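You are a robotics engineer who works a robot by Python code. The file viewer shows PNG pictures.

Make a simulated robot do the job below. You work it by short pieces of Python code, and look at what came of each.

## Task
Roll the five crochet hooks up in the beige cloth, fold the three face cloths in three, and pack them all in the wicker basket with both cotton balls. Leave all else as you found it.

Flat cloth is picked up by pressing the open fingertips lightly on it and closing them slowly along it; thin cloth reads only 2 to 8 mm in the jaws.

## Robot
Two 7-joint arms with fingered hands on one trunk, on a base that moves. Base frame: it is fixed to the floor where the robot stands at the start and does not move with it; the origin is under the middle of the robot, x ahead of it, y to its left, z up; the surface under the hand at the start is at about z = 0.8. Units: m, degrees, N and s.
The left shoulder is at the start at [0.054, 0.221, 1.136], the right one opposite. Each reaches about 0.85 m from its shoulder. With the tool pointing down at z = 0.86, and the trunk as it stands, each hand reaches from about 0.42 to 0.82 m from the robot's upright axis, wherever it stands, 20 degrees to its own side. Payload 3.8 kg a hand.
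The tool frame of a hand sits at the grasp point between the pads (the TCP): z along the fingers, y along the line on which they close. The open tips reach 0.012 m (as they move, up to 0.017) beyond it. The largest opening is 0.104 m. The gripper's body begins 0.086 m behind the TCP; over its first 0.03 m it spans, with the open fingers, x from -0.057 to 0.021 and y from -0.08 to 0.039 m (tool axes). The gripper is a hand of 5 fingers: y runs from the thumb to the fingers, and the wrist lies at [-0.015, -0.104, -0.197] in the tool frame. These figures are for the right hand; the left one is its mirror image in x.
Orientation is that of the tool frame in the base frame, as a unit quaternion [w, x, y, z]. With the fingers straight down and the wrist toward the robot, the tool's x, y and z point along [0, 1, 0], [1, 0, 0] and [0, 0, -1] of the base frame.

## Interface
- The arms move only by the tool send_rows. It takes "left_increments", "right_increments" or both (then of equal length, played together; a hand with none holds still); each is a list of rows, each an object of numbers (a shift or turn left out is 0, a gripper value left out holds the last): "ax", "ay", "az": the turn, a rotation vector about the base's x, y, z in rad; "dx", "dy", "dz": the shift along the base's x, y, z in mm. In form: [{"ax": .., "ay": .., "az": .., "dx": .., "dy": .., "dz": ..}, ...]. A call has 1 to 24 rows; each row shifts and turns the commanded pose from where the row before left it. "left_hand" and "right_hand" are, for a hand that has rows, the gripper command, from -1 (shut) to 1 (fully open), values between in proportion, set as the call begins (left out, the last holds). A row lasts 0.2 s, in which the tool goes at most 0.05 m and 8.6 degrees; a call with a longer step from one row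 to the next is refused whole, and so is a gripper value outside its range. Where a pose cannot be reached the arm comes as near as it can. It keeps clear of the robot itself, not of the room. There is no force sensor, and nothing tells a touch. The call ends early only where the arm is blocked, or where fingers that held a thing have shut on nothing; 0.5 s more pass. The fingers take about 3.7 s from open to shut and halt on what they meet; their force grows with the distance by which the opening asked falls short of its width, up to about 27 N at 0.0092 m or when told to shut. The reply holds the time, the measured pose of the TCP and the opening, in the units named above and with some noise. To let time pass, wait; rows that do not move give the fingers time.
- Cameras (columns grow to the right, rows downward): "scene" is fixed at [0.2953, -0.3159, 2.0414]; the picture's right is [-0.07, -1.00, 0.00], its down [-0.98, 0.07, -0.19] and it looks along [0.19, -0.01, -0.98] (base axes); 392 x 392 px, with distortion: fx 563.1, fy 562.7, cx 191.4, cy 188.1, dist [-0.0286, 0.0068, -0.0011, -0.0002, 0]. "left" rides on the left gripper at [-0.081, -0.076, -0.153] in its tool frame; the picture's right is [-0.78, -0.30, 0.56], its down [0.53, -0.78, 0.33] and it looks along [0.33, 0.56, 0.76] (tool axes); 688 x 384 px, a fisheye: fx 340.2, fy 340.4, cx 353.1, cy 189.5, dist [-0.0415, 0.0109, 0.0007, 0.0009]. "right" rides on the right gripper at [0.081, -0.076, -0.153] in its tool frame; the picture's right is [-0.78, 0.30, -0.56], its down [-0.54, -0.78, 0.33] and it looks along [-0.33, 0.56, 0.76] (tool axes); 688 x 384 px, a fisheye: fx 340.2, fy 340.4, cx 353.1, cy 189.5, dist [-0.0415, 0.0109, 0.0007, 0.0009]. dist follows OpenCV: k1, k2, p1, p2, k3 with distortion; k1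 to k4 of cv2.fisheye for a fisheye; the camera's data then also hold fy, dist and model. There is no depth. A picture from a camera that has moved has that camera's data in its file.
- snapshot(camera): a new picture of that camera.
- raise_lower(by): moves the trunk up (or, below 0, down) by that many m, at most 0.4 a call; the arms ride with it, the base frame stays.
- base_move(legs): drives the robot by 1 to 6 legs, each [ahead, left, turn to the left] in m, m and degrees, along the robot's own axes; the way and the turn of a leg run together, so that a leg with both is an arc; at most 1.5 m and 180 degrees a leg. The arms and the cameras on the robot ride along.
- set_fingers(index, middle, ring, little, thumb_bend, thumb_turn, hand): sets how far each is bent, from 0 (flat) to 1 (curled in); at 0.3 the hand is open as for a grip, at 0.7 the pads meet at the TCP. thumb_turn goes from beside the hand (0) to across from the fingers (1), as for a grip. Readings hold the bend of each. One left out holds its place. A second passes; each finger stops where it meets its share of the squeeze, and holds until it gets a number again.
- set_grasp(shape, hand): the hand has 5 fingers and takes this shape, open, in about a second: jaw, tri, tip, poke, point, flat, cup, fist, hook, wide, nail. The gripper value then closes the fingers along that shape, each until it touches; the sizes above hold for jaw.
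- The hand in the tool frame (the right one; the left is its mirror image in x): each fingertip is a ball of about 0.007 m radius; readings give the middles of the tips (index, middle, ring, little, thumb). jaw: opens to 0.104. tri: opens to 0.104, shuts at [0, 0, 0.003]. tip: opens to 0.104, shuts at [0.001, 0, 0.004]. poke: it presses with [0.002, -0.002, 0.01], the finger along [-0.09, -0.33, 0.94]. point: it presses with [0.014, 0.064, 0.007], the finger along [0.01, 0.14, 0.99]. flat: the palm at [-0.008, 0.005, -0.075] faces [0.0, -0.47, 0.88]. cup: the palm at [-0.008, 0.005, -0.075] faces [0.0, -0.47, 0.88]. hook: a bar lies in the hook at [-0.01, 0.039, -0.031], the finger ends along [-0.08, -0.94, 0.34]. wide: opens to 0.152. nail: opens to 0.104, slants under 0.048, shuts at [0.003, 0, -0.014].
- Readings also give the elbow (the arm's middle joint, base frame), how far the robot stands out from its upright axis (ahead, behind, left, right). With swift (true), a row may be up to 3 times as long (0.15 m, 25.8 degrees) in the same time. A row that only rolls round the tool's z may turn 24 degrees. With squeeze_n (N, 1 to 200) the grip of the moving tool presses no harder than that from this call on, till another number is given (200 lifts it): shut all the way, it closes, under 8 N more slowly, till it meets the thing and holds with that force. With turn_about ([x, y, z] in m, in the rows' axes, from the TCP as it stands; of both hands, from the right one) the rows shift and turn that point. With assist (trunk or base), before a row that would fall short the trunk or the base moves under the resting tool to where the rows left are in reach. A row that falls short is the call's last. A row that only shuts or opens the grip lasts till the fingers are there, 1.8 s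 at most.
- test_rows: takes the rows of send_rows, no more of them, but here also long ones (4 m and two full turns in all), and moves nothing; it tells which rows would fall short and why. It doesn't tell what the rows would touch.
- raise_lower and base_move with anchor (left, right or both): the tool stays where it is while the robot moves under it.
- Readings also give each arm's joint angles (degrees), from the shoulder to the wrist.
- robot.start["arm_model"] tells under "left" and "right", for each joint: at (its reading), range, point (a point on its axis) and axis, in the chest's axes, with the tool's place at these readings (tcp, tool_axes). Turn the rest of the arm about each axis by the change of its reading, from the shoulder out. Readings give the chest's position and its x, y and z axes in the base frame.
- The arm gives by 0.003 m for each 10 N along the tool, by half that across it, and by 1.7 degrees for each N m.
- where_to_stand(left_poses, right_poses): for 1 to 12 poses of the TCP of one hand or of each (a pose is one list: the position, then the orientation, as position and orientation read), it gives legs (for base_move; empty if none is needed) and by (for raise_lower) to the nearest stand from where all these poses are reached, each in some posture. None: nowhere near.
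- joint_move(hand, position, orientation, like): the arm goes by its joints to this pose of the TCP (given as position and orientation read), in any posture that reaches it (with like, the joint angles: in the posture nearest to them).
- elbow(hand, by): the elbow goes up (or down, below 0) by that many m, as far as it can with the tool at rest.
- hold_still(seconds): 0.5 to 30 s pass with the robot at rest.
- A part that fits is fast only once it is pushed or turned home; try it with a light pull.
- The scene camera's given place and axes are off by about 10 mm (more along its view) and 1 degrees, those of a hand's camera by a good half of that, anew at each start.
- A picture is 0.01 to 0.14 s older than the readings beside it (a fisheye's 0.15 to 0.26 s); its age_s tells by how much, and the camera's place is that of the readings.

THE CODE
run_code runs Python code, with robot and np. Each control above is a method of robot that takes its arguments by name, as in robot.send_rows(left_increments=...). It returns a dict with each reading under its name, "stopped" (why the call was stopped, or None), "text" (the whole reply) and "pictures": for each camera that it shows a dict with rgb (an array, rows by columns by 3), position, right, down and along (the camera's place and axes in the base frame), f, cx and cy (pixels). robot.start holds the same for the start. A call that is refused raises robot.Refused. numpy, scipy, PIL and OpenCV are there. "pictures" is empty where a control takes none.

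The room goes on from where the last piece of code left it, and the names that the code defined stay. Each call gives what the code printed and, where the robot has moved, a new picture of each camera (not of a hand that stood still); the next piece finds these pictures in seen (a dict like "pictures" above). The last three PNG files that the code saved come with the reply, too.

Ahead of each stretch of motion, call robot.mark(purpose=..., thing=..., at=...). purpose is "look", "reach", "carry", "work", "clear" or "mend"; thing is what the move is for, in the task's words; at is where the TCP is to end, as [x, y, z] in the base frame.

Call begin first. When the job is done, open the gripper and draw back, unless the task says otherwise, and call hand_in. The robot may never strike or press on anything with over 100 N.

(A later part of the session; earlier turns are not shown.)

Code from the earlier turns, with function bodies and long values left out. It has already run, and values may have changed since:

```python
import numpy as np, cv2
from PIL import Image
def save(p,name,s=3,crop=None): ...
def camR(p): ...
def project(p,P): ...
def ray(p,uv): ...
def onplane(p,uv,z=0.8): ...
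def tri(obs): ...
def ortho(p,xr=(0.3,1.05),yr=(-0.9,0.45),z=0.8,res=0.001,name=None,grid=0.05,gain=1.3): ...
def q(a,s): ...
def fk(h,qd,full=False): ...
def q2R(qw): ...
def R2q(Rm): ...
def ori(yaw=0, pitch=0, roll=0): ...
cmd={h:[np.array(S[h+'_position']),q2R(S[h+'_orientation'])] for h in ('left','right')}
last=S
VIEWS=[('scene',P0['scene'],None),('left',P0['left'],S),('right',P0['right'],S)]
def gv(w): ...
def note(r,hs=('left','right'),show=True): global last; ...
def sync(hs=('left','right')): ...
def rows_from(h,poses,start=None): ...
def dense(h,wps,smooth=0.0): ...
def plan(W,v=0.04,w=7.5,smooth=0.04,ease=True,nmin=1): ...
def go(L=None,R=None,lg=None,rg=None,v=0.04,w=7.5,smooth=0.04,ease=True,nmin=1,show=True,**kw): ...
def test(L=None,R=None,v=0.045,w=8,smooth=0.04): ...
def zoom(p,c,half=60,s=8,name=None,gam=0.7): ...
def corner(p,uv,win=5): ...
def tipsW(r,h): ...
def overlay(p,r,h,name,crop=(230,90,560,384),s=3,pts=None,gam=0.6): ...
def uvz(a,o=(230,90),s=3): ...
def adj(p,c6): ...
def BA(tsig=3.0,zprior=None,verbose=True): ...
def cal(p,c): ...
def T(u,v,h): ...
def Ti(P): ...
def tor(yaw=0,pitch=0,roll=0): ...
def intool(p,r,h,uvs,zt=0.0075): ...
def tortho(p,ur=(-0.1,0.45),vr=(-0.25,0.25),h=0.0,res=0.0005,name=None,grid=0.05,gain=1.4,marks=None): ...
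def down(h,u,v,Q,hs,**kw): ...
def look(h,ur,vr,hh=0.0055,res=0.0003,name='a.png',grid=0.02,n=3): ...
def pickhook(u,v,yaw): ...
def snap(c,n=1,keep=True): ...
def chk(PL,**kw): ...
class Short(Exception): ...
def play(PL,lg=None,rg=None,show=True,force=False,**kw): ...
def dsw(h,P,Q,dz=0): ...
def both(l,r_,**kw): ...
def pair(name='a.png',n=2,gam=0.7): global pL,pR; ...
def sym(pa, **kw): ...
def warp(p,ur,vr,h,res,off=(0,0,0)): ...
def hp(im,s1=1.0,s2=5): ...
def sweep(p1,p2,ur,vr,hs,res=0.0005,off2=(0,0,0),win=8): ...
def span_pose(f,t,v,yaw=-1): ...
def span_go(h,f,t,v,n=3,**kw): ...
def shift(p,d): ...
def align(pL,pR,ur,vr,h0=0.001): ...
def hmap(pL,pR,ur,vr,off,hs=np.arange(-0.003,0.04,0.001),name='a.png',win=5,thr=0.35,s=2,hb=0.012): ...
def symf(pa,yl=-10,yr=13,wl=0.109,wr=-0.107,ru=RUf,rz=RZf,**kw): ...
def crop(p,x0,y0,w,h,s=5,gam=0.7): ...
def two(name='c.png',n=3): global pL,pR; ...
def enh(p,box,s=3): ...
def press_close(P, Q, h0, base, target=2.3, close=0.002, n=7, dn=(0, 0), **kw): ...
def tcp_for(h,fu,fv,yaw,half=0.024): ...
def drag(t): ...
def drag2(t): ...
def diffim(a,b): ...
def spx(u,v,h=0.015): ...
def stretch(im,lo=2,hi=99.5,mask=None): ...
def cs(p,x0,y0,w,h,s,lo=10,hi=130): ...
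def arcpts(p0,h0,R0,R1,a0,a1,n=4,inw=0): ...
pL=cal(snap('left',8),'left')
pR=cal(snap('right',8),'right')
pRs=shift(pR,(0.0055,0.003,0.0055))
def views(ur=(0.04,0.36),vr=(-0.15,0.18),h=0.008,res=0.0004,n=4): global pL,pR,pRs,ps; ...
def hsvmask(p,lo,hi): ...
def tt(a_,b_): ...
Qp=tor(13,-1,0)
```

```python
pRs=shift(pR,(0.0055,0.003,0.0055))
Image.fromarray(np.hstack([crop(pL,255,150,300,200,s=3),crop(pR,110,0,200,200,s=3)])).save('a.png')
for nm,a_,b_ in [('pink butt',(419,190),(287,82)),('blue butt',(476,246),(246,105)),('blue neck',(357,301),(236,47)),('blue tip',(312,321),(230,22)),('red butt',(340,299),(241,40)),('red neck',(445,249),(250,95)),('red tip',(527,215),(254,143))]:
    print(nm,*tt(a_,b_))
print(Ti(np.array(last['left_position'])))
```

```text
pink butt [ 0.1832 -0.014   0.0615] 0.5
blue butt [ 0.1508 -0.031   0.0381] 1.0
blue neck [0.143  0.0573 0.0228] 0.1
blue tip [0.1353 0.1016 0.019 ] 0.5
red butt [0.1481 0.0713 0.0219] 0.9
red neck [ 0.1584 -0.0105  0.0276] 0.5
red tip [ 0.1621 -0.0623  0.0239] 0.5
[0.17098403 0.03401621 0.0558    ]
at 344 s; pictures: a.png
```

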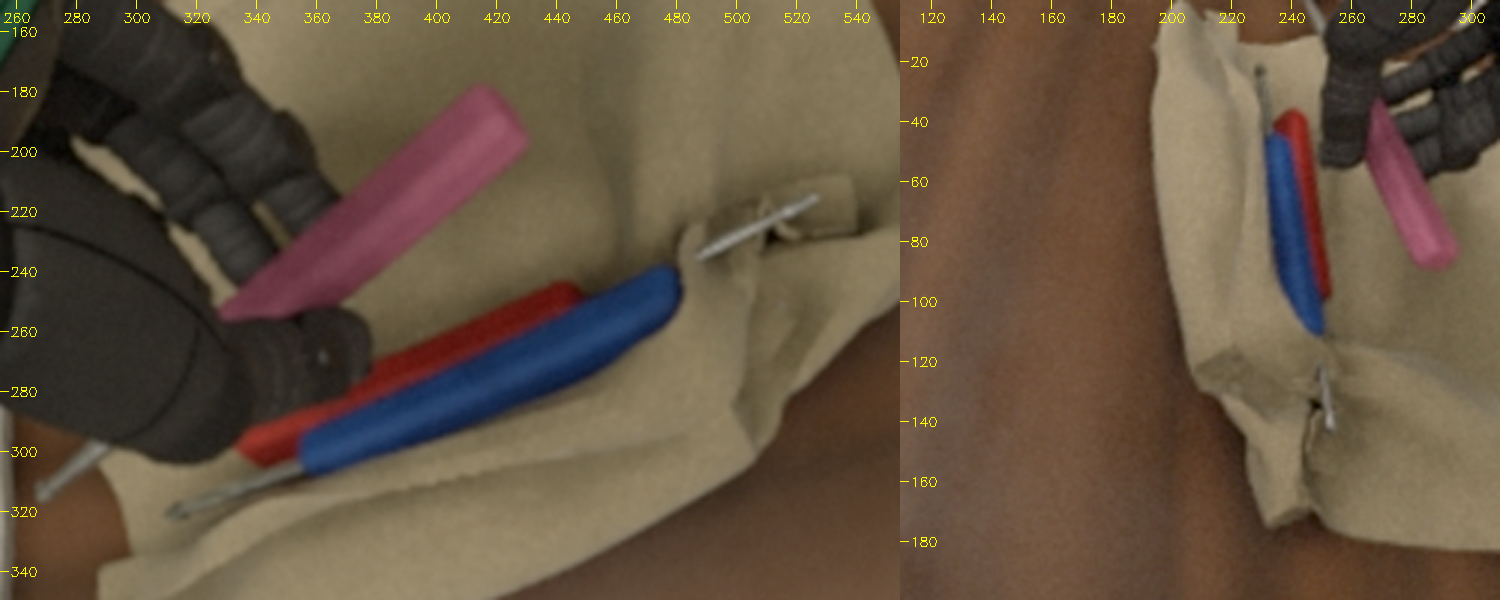

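```python
Qq=tor(6,-1,0)
robot.mark(purpose='carry',thing='pink crochet hook',at=list(T(0.25,0.013,0.017)))
go(L=[(T(0.23,0.018,0.05),Qq),(T(0.25,0.013,0.035),Qq),(T(0.25,0.013,0.0175),Qq)],v=0.022,smooth=0.015)
play({'left':[(T(0.25,0.013,0.0175),Qq)]*3},lg=gv(0.026),show=False)
robot.mark(purpose='reach',thing='blue crochet hook',at=list(T(0.148,0.0,0.03)))
go(L=[(T(0.245,0.013,0.05),Qq),(T(0.16,0.02,0.065),tor(7,-1,0))],v=0.03,smooth=0.02)
views()
```

```text
left t 345.3 p [ 0.661  -0.4273  0.8195] err mm [ 0.5 -0.7  0. ] rot [0.3 0.3 0.1] w 0.0086 q [81.6, 15.4, -86.2, 74.8, 38.2, -71.6, 73.3]
left t 348.6 p [ 0.5729 -0.4088  0.8665] err mm [ 0.7 -1.2 -0.5] rot [-0.2  0.2  0.2] w 0.0246 q [82.7, 25.4, -84.7, 101.8, 37.9, -86.6, 83.7]
at 349 s; pictures: scene, left, a.png, b.png, c.png
```

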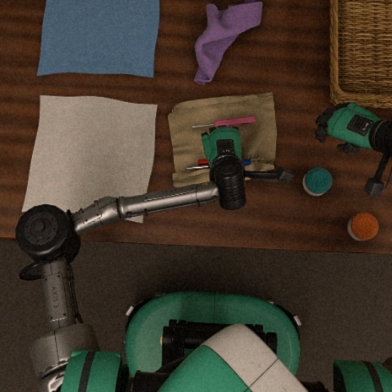

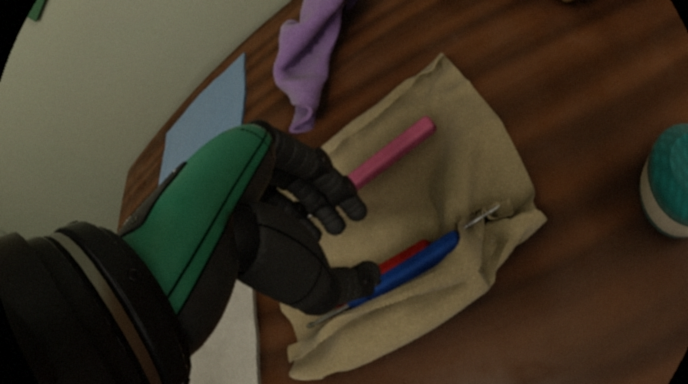

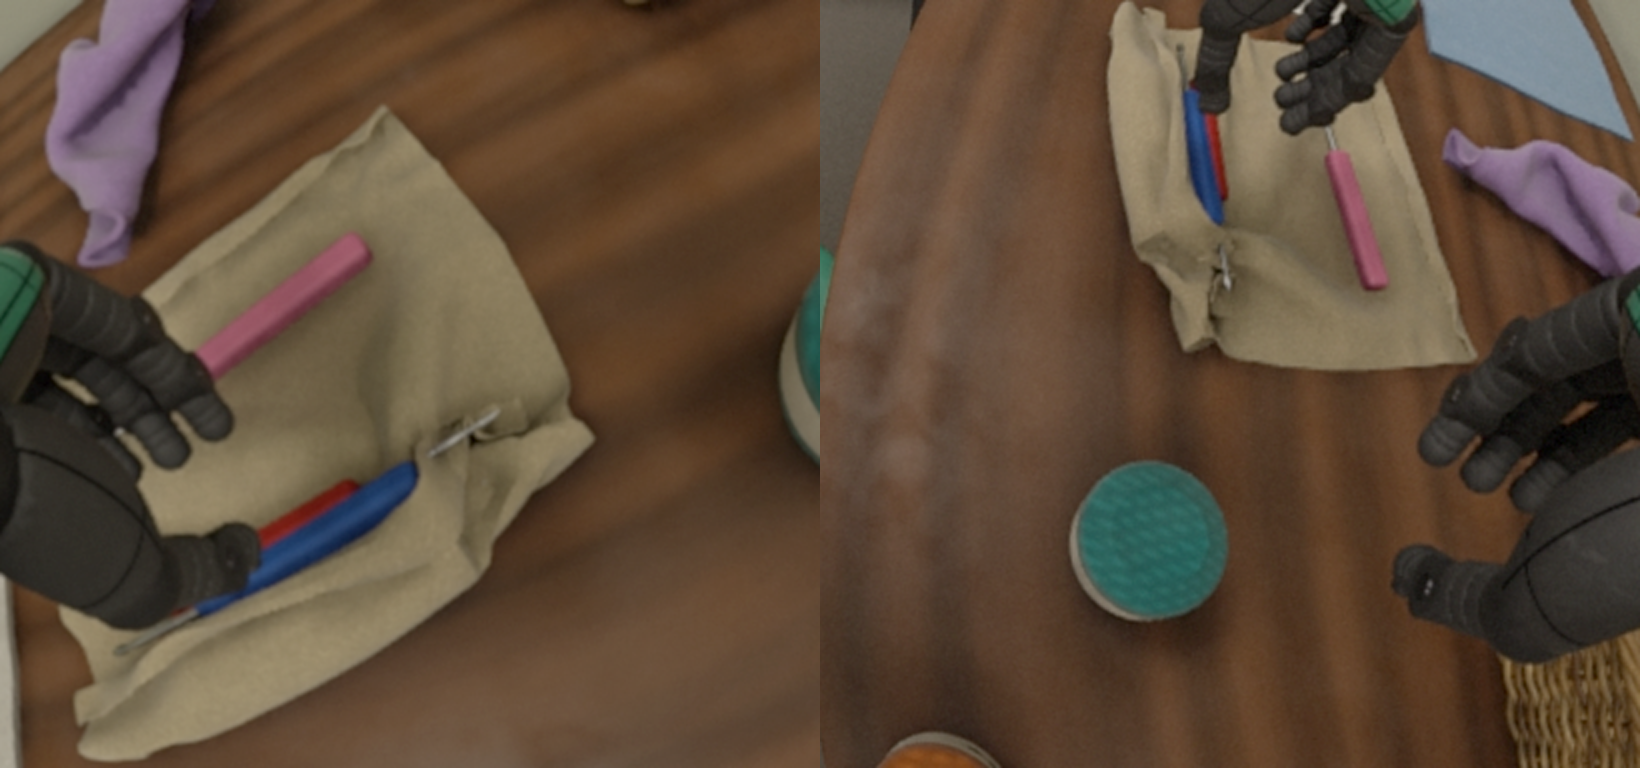

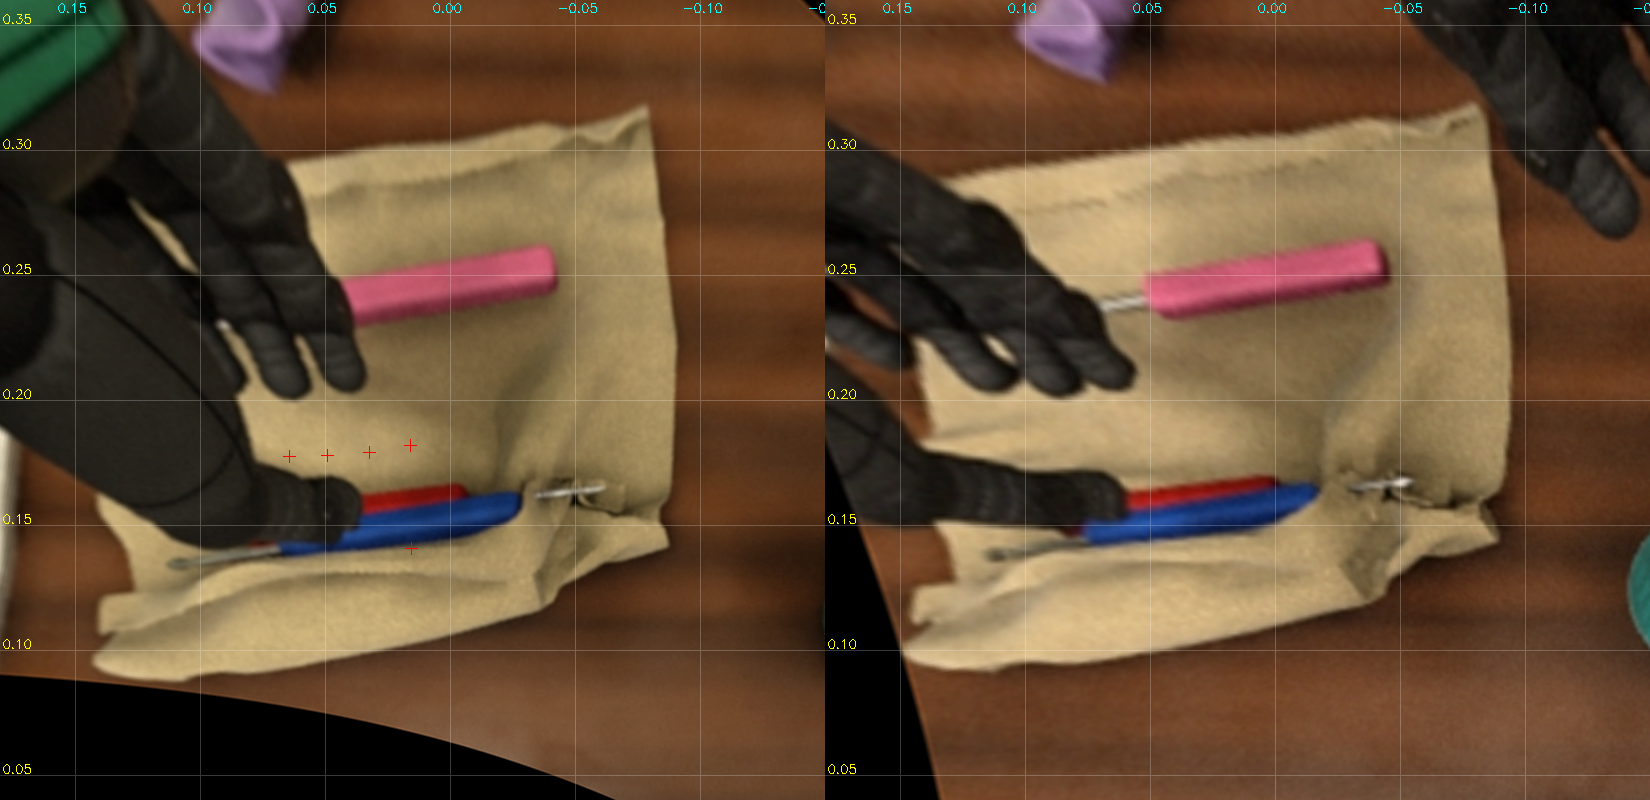

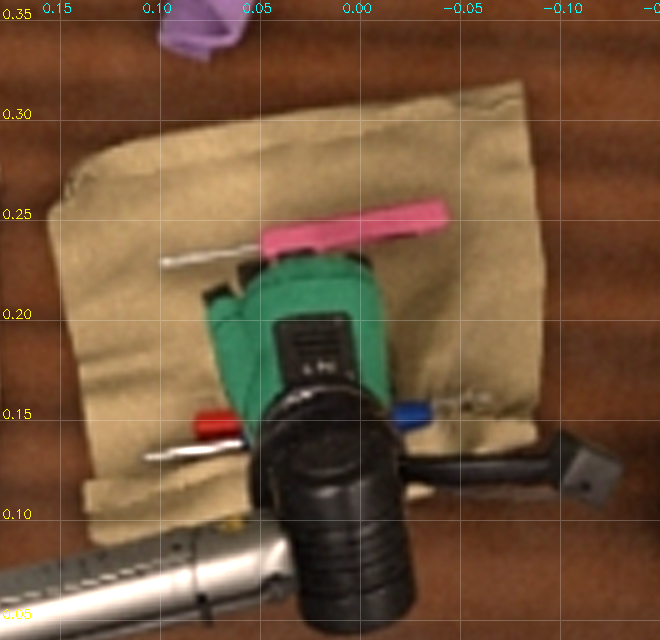

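```python
LV=[(c,p,l['time_s']) for c,p,l in VIEWS if c=='left']
print([t for c,p,t in LV[-8:]])
def vw(t): return cal([p for c,p,tt_ in LV if abs(tt_-t)<0.6][-1],'left')
A=vw(338.3); B=vw(343.8); C=vw(340.2)
for nm,a_,b_ in [('blue butt',(555,131),(476,246)),('blue neck',(488,243),(357,301)),('red butt',(454,249),(340,299)),('red tip',(569,101),(527,215)),('fold corner R',(604,100),(574,233)),('far corner R',(456,25),(474,42)),('near corner L',(442,360),(290,371))]:
    X,e=tri([(A,a_),(B,b_)]); print(nm,np.round(Ti(X),4),round(e[0]*1000,1))
```

```text
[331.0, 332.9, 332.9, 335.1, 338.3, 340.2, 343.8, 348.6]
blue butt [ 0.154  -0.0289  0.0251] 1.3
blue neck [0.141  0.0616 0.0139] 3.8
red butt [0.1519 0.0817 0.0089] 1.8
red tip [ 0.1653 -0.0624  0.0127] 0.8
fold corner R [ 0.1463 -0.0878  0.0024] 1.0
far corner R [ 0.3187 -0.0783  0.0075] 1.9
near corner L [0.0962 0.139  0.0084] 1.1
at 349 s; pictures: none, as the robot has not moved
```

```python
Qb=tor(8,-1,-5); pb=(0.1505,-0.004)
robot.mark(purpose='mend',thing='blue crochet hook',at=list(T(*pb,0.026)))
go(L=[(T(*pb,0.042),Qb),(T(*pb,0.0262),Qb)],lg=gv(0.022),v=0.016,smooth=0.012)
pair('a.png')
```

```text
left t 349.9 p [ 0.5604 -0.431   0.8312] err mm [ 0.8 -0.9  3. ] rot [0.3 0.  0.1] w 0.0221 q [77.8, 23.8, -85.8, 100.9, 32.6, -82.5, 89.2]
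at 350 s; pictures: scene, left, a.png
```

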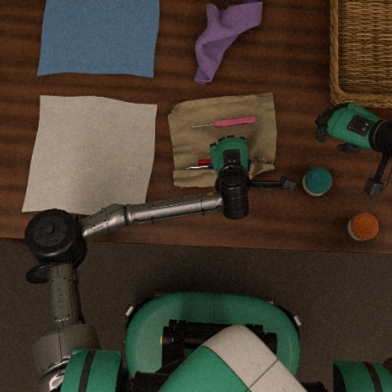

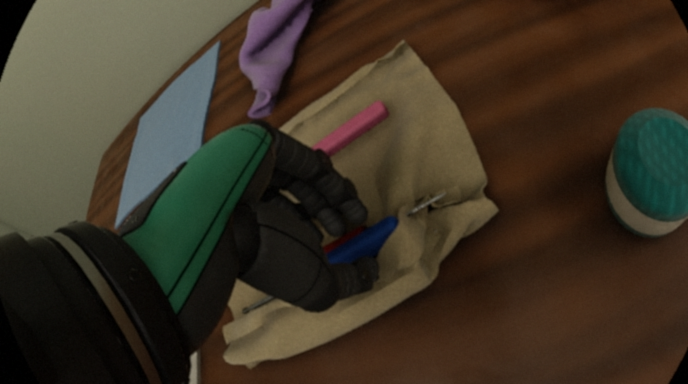

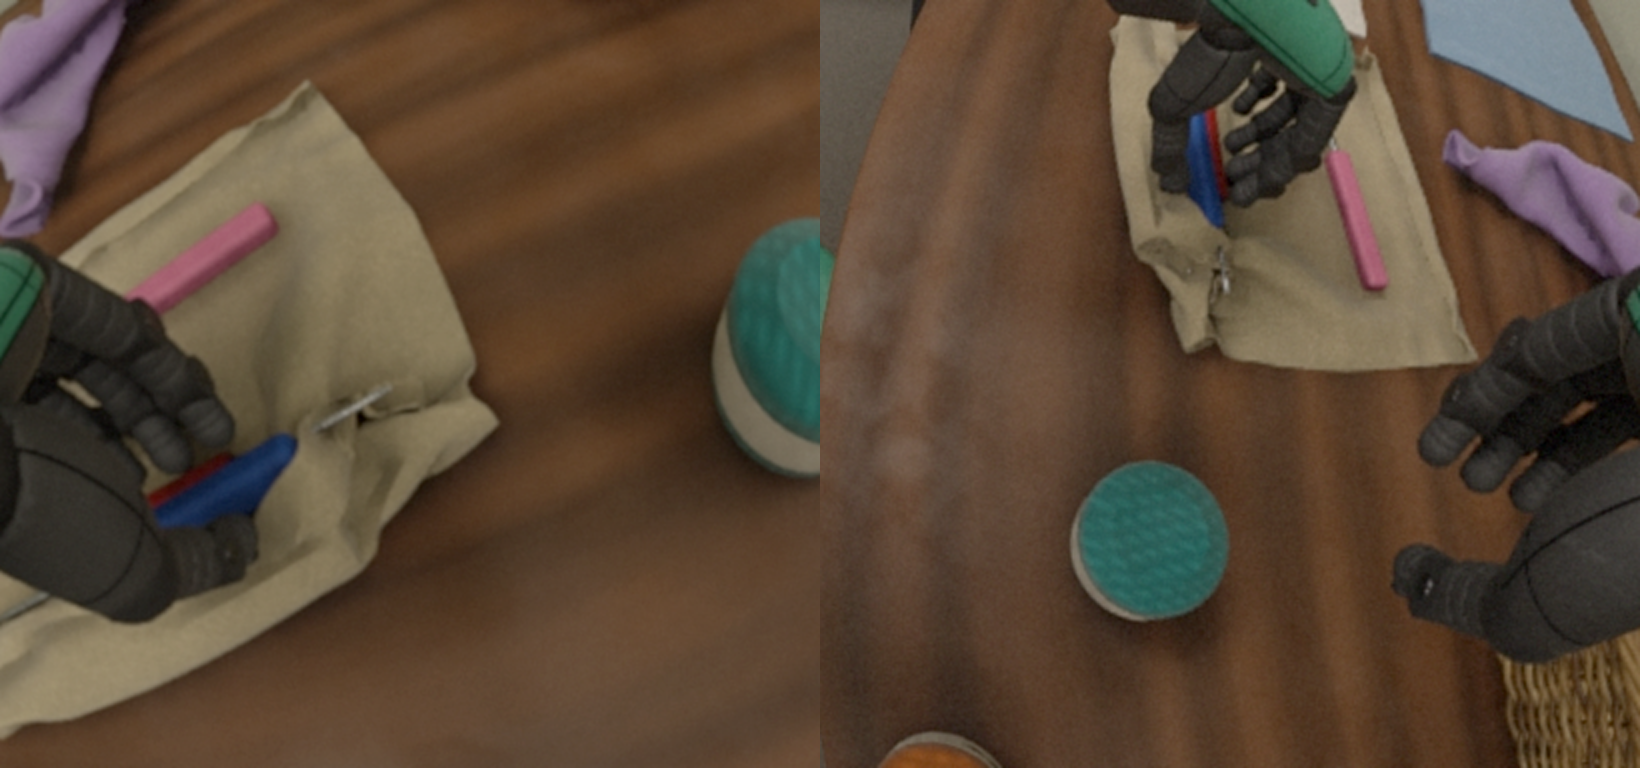

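```python
pb=(0.149,-0.004)
play({'left':[(T(*pb,0.0288),Qb)]*5},lg=-1,squeeze_n=6); print(last['left_fingertips'])
if 0.004<last['left_gripper_width']<0.022:
    go(L=[(T(pb[0]+0.003,pb[1],0.042),Qb),(T(pb[0]+0.012,pb[1],0.05),Qb)],v=0.01,smooth=0.01)
pair('a.png')
```

```text
left t 351.5 p [ 0.5599 -0.4311  0.8331] err mm [ 1.8 -1.2  2.3] rot [ 0.3 -0.1  0.2] w 0.0105 q [77.9, 23.8, -85.7, 101.3, 32.6, -82.9, 89.3]
[[-0.0064, 0.0117, 0.0035], [0.0111, 0.0141, 0.0053], [0.0275, 0.0092, -0.0001], [0.0431, 0.0069, -0.0115], [-0.0008, -0.0147, 0.0025]]
left t 352.7 p [ 0.5704 -0.4323  0.8518] err mm [ 0.4 -0.8 -0.2] rot [0.3 0.2 0.1] w 0.0097 q [80.3, 23.5, -84.8, 100.0, 35.6, -83.1, 87.6]
at 353 s; pictures: scene, left, a.png
```

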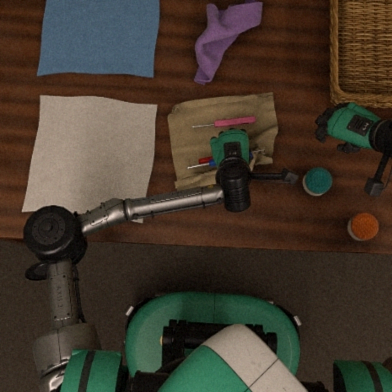

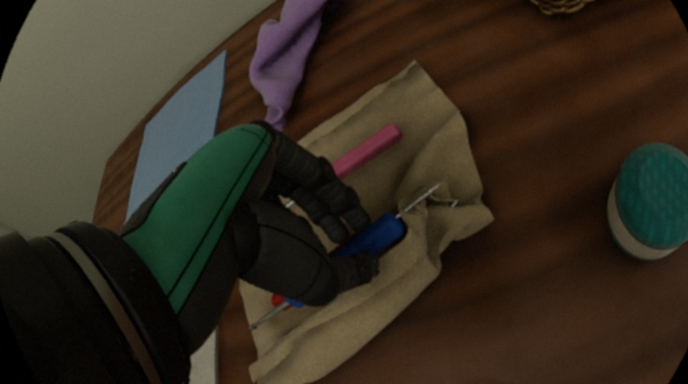

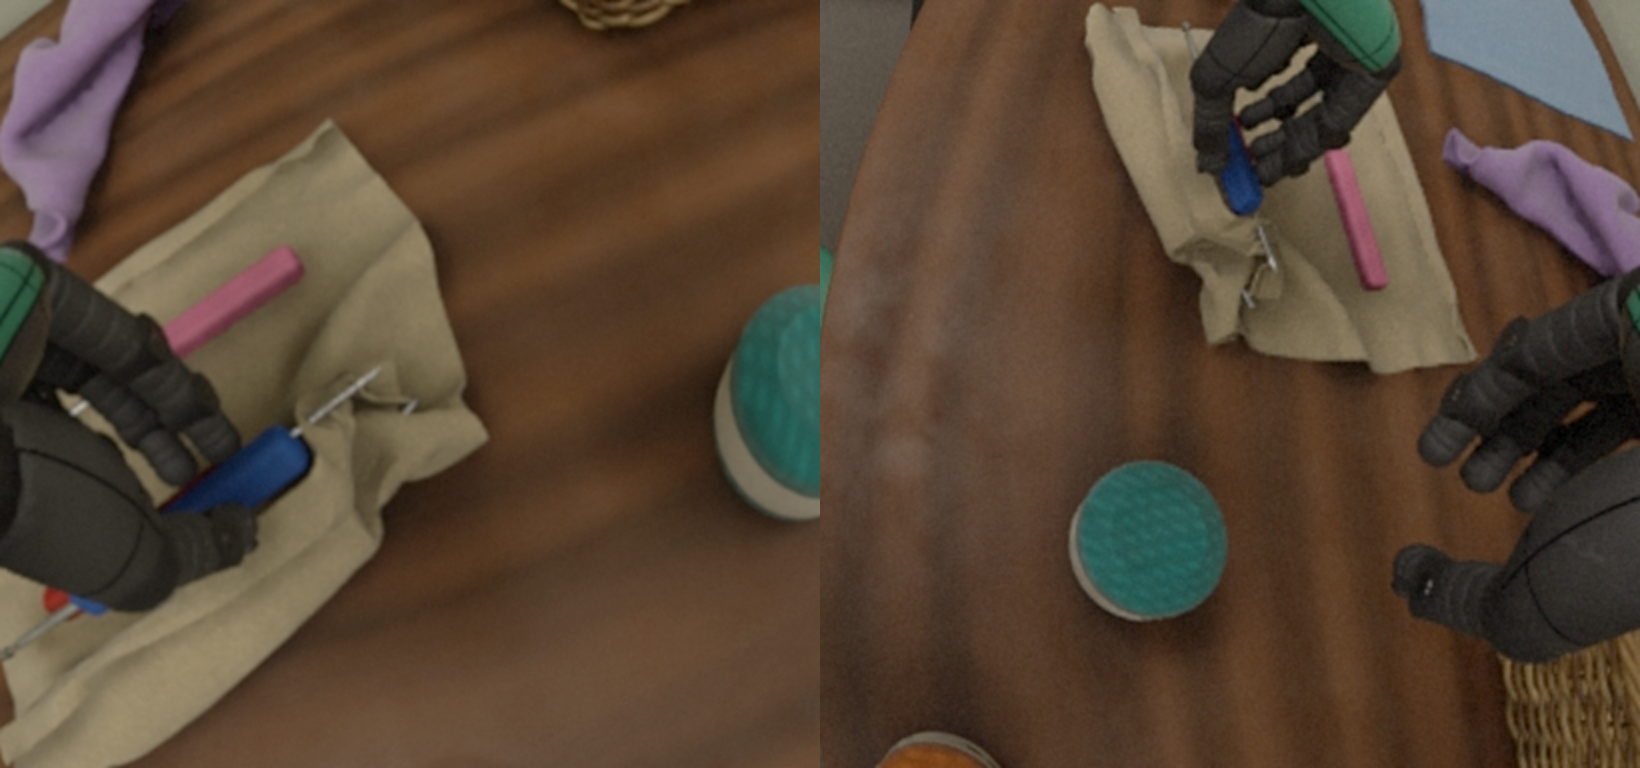

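```python
pL=cal(snap('left',8),'left'); pR=cal(snap('right',8),'right'); pRs=shift(pR,(0.0055,0.003,0.0055))
Image.fromarray(np.hstack([cs(pL,330,160,170,130,6,5,150),cs(pR,210,50,110,130,6,5,150)])).save('a.png')
Image.fromarray(np.hstack([cs(pL,230,200,170,150,6,5,150)])).save('b.png')
print(last['left_fingertips'])
```

```text
[[-0.0064, 0.0117, 0.0035], [0.0111, 0.0141, 0.0053], [0.0282, 0.0082, -0.0003], [0.0431, 0.0069, -0.0115], [-0.0008, -0.0147, 0.0025]]
at 353 s; pictures: a.png, b.png
```

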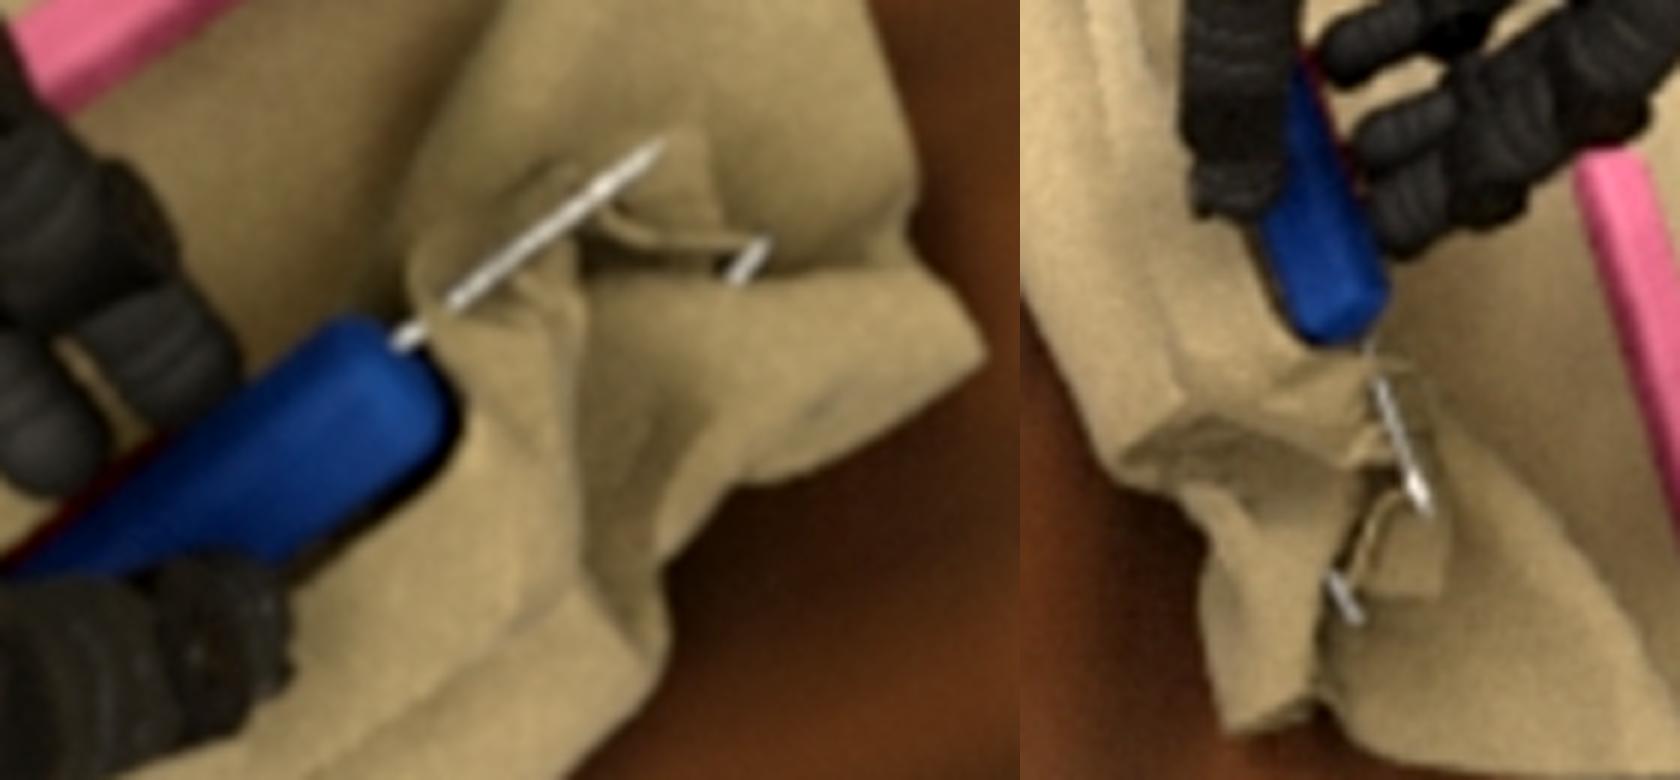

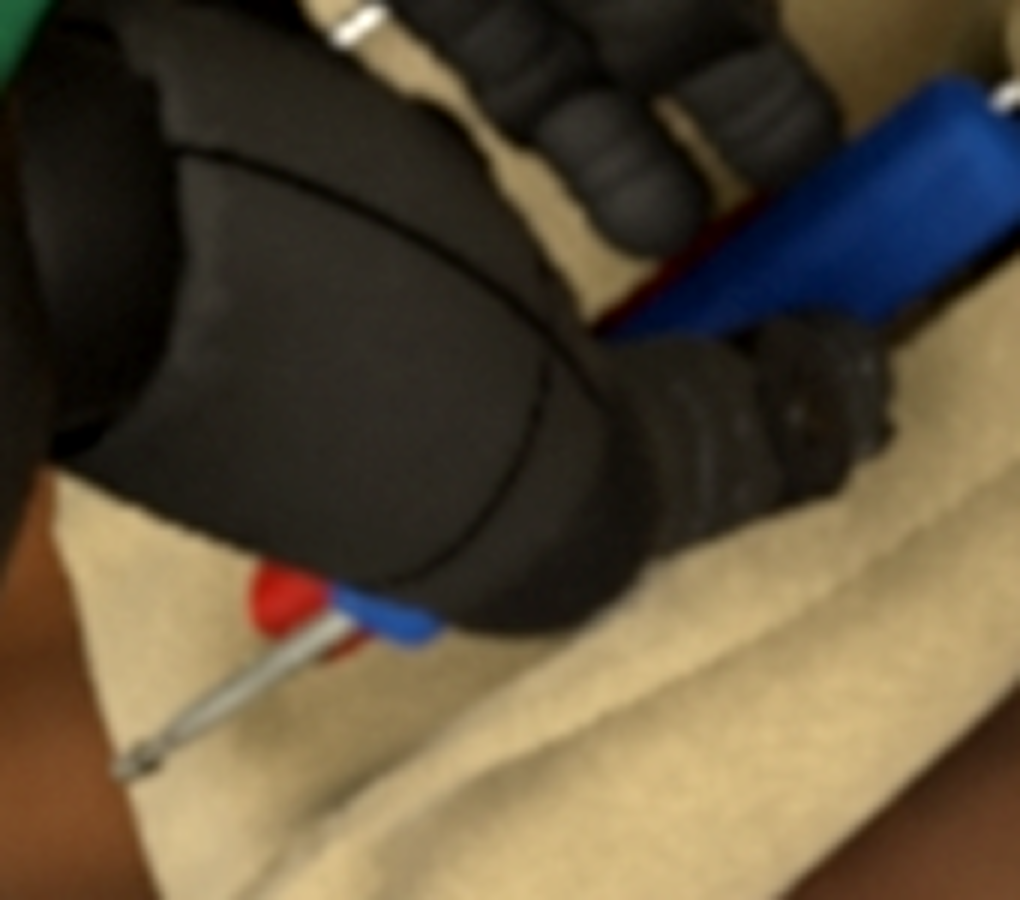

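```python
Qn=tor(88,-1,0); pn=(0.184,-0.091)
robot.mark(purpose='mend',thing='beige cloth',at=list(T(*pn,0.002)))
go(R=[(T(0.184,-0.125,0.085),tor(80,-1,0)),(T(0.184,-0.095,0.04),Qn),(T(*pn,0.012),Qn)],rg=gv(0.012),v=0.028,smooth=0.02)
pair('a.png')
```

```text
right t 354.6 p [ 0.5803 -0.5199  0.8145] err mm [-0.8  0.9  0.5] rot [-0.1  0.1 -0.3] w 0.013 q [56.5, 26.2, -40.5, 73.2, 79.1, -81.9, -61.2]
at 355 s; pictures: scene, right, a.png
```

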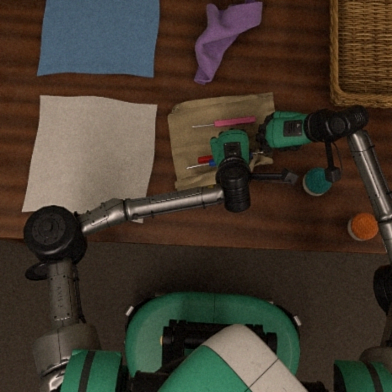

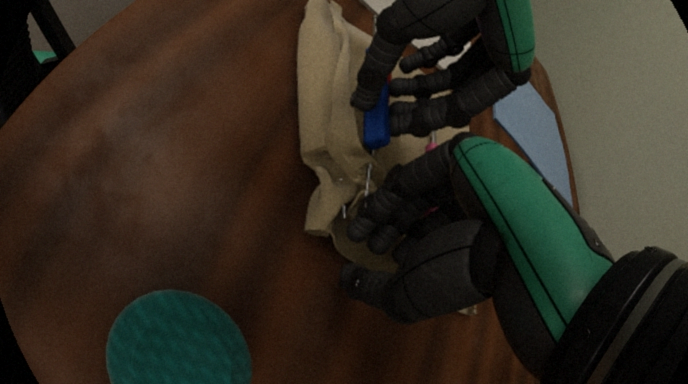

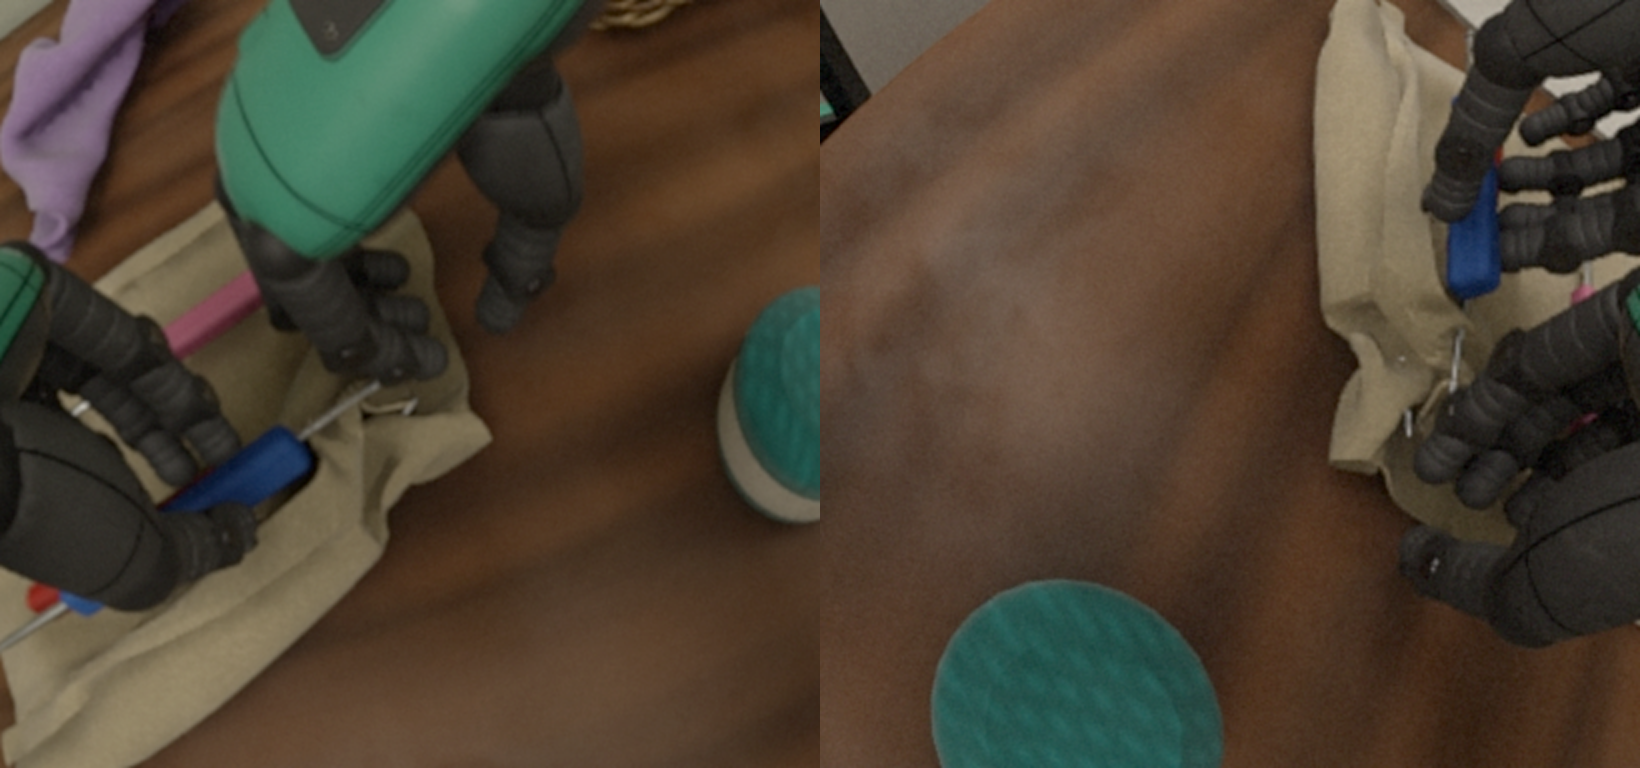

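```python
pn=(0.184,-0.088)
hh=0.003
for it in range(3):
    play({'right':[(T(*pn,hh),Qn)]},show=False); e=(last['right_position'][2]-cmd['right'][0][2])*1000; print(hh,e)
    if e>1.6: break
    hh-=0.002
ax8=np.array([-np.sin(np.radians(8)),np.cos(np.radians(8))])
p0=np.array([pb[0]+0.012,pb[1]]); p1=p0+0.055*ax8
robot.mark(purpose='mend',thing='red crochet hook',at=list(T(*p1,0.04)))
go(L=[(T(*(p0+0.015*ax8),0.043),Qb),(T(*p1,0.04),Qb)],v=0.009,smooth=0.01); print(last['left_fingertips'])
pair('a.png')
```

```text
0.003 0.29999999999996696
0.001 1.0999999999999899
-0.001 3.0000000000000027
left t 358.6 p [ 0.57   -0.3775  0.8414] err mm [ 0.3 -1.  -0.6] rot [0.3 0.  0.1] w 0.0081 q [78.8, 33.8, -85.3, 107.3, 34.9, -79.9, 86.7]
[[-0.0058, 0.011, 0.0037], [0.0112, 0.0114, 0.0042], [0.0282, 0.0089, 0.0], [0.0431, 0.0069, -0.0115], [-0.0008, -0.013, 0.0029]]
at 359 s; pictures: scene, right, left, a.png
```

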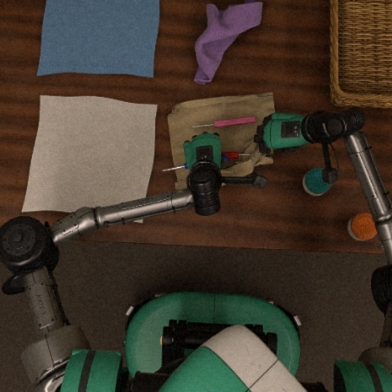

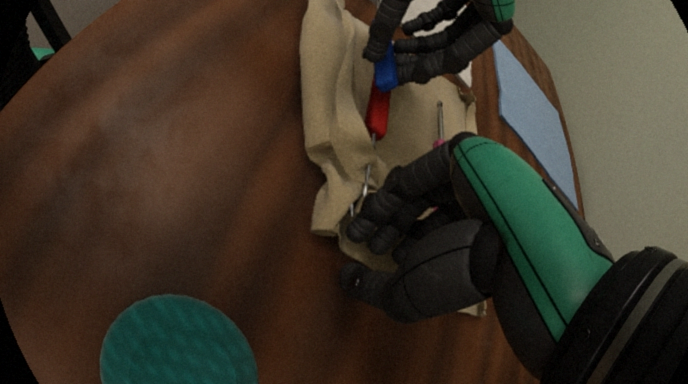

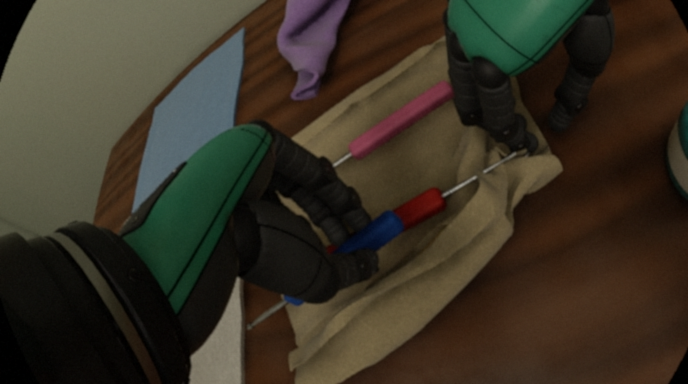

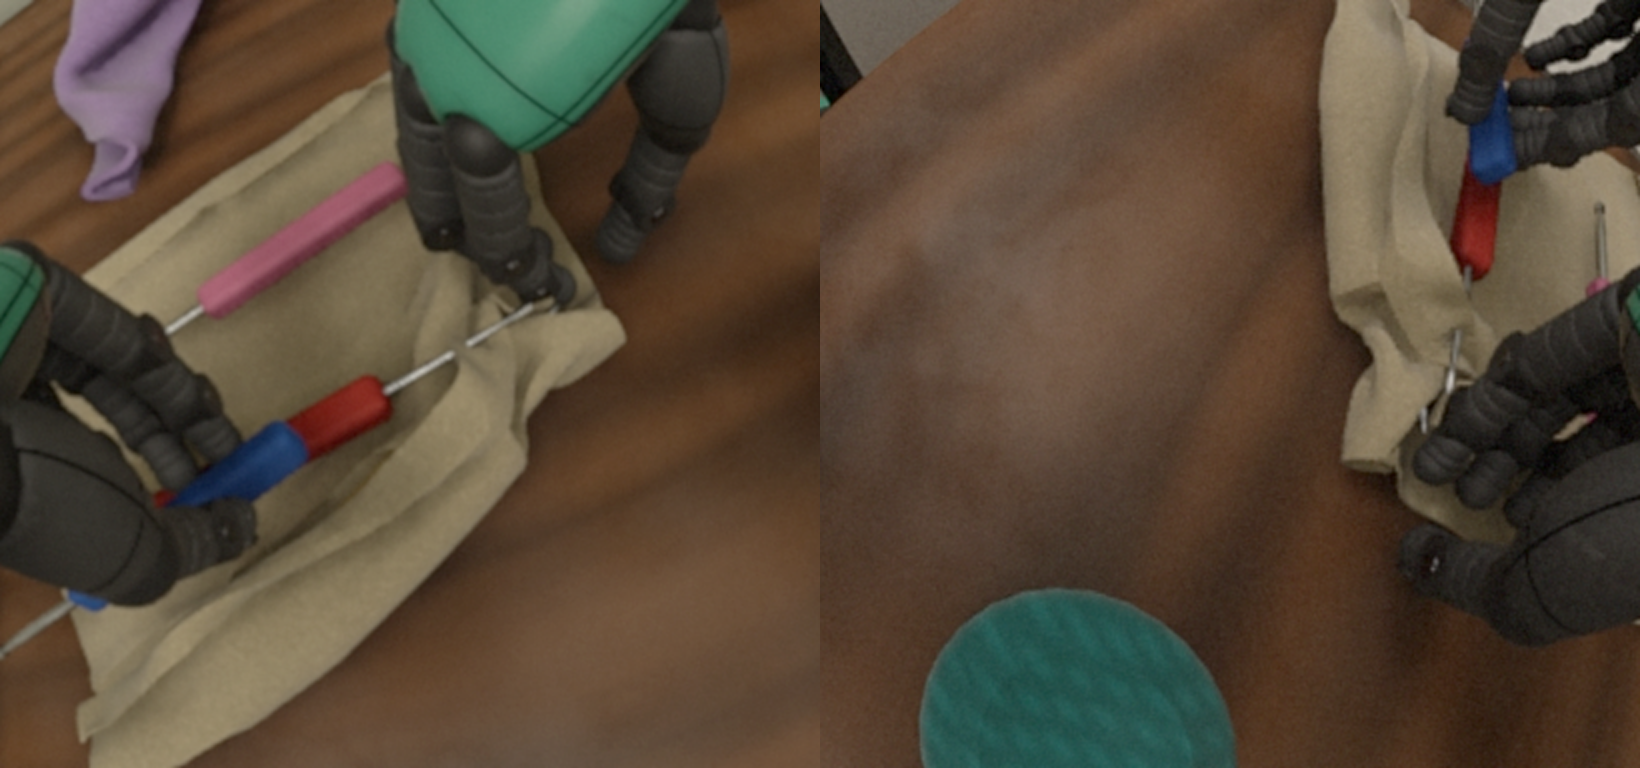

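```python
Qq=tor(8,-1,2); pq=(0.227,-0.012)
robot.mark(purpose='carry',thing='blue crochet hook',at=list(T(*pq,0.018)))
go(L=[(T(0.165,0.05,0.055),Qq),(T(0.20,0.035,0.058),Qq),(T(0.222,0.0,0.045),Qq),(T(*pq,0.03),Qq),(T(*pq,0.0195),Qq)],
   R=[(T(0.184,-0.10,0.04),Qn),(T(0.184,-0.16,0.10),Qn),(T(0.184,-0.20,0.115),Qn),(T(0.184,-0.205,0.115),Qn),(T(0.184,-0.205,0.115),Qn)],v=0.03,smooth=0.015)
pair('a.png')
```

```text
left t 360.8 p [ 0.6349 -0.4493  0.8211] err mm [ 0.6 -1.  -0.4] rot [0.4 0.2 0. ] w 0.0081 q [81.6, 11.6, -87.1, 76.1, 36.3, -77.8, 77.9]
right t 360.8 p [ 0.565  -0.6334  0.917 ] err mm [-0.9  0.4  0. ] rot [-0.2  0.2  0.1] w 0.0119 q [63.5, 37.7, -33.7, 74.3, 88.6, -95.5, -63.9]
at 361 s; pictures: scene, right, left, a.png
```

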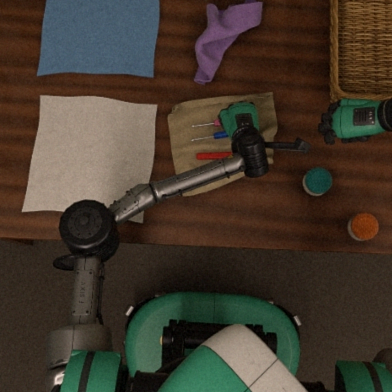

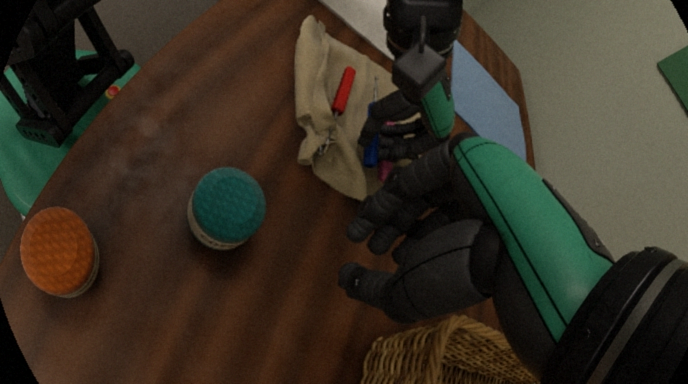

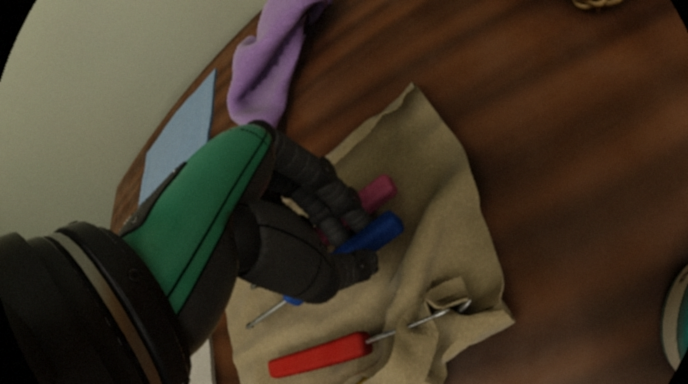

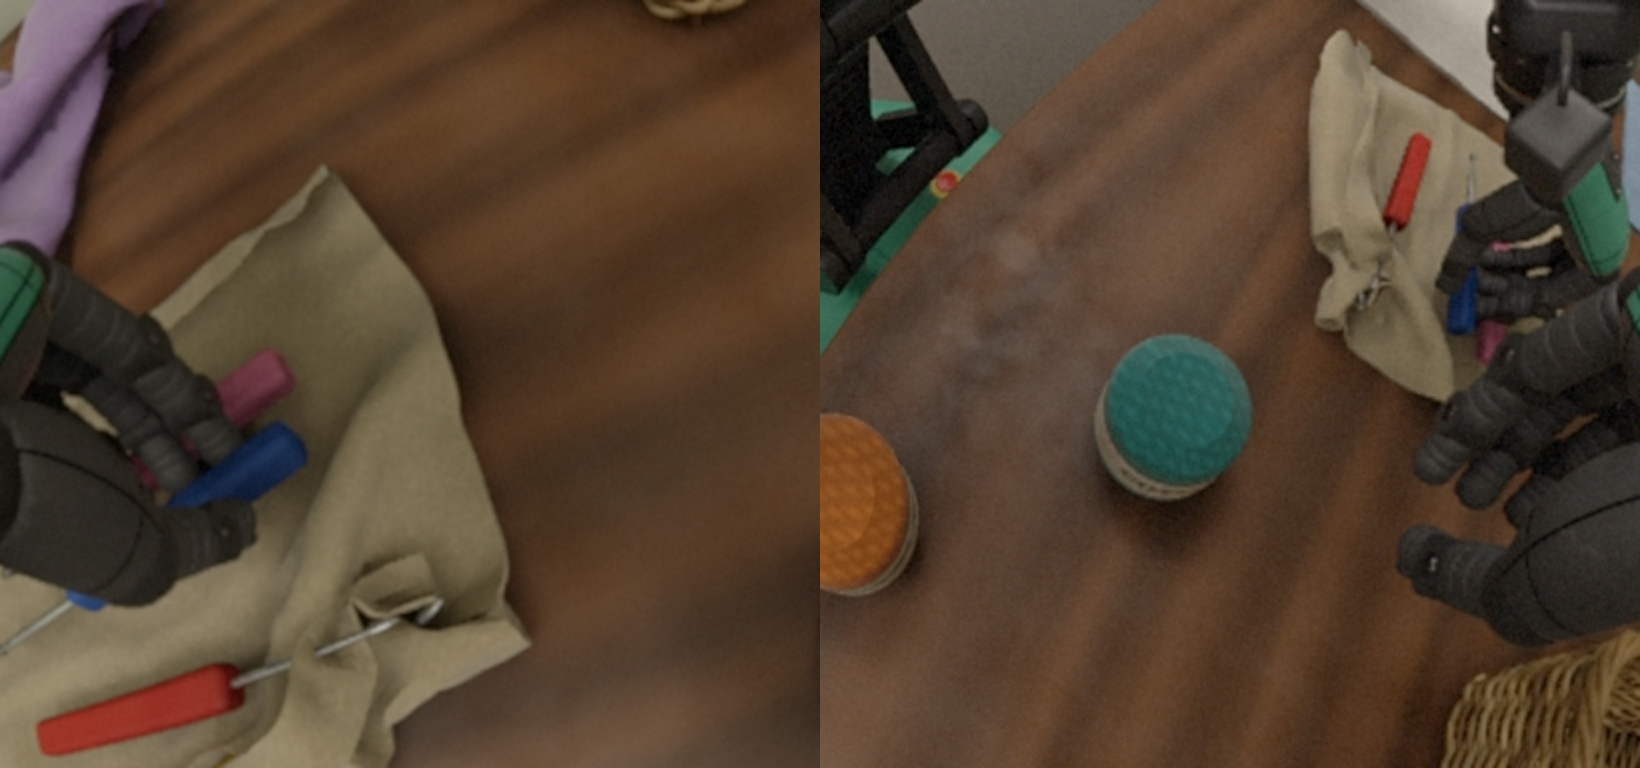

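```python
play({'left':[(T(pq[0]-0.001,pq[1],0.0185),Qq),(T(pq[0]-0.003,pq[1],0.0185),Qq),(T(pq[0]-0.004,pq[1],0.0195),Qq)]},lg=gv(0.021),show=False)
robot.mark(purpose='mend',thing='red crochet hook',at=list(T(0.16,0.04,0.015)))
go(L=[(T(pq[0]-0.006,pq[1],0.045),Qq),(T(0.165,0.04,0.058),tor(2,-1,0))],lg=gv(0.024),v=0.028,smooth=0.02)
views()
```

```text
left t 363.4 p [ 0.5797 -0.3897  0.8594] err mm [-0.2 -1.2 -0.6] rot [0.4 0.2 0.1] w 0.024 q [82.6, 30.3, -85.4, 103.7, 38.7, -81.0, 78.2]
at 363 s; pictures: scene, left, a.png, b.png, c.png
```

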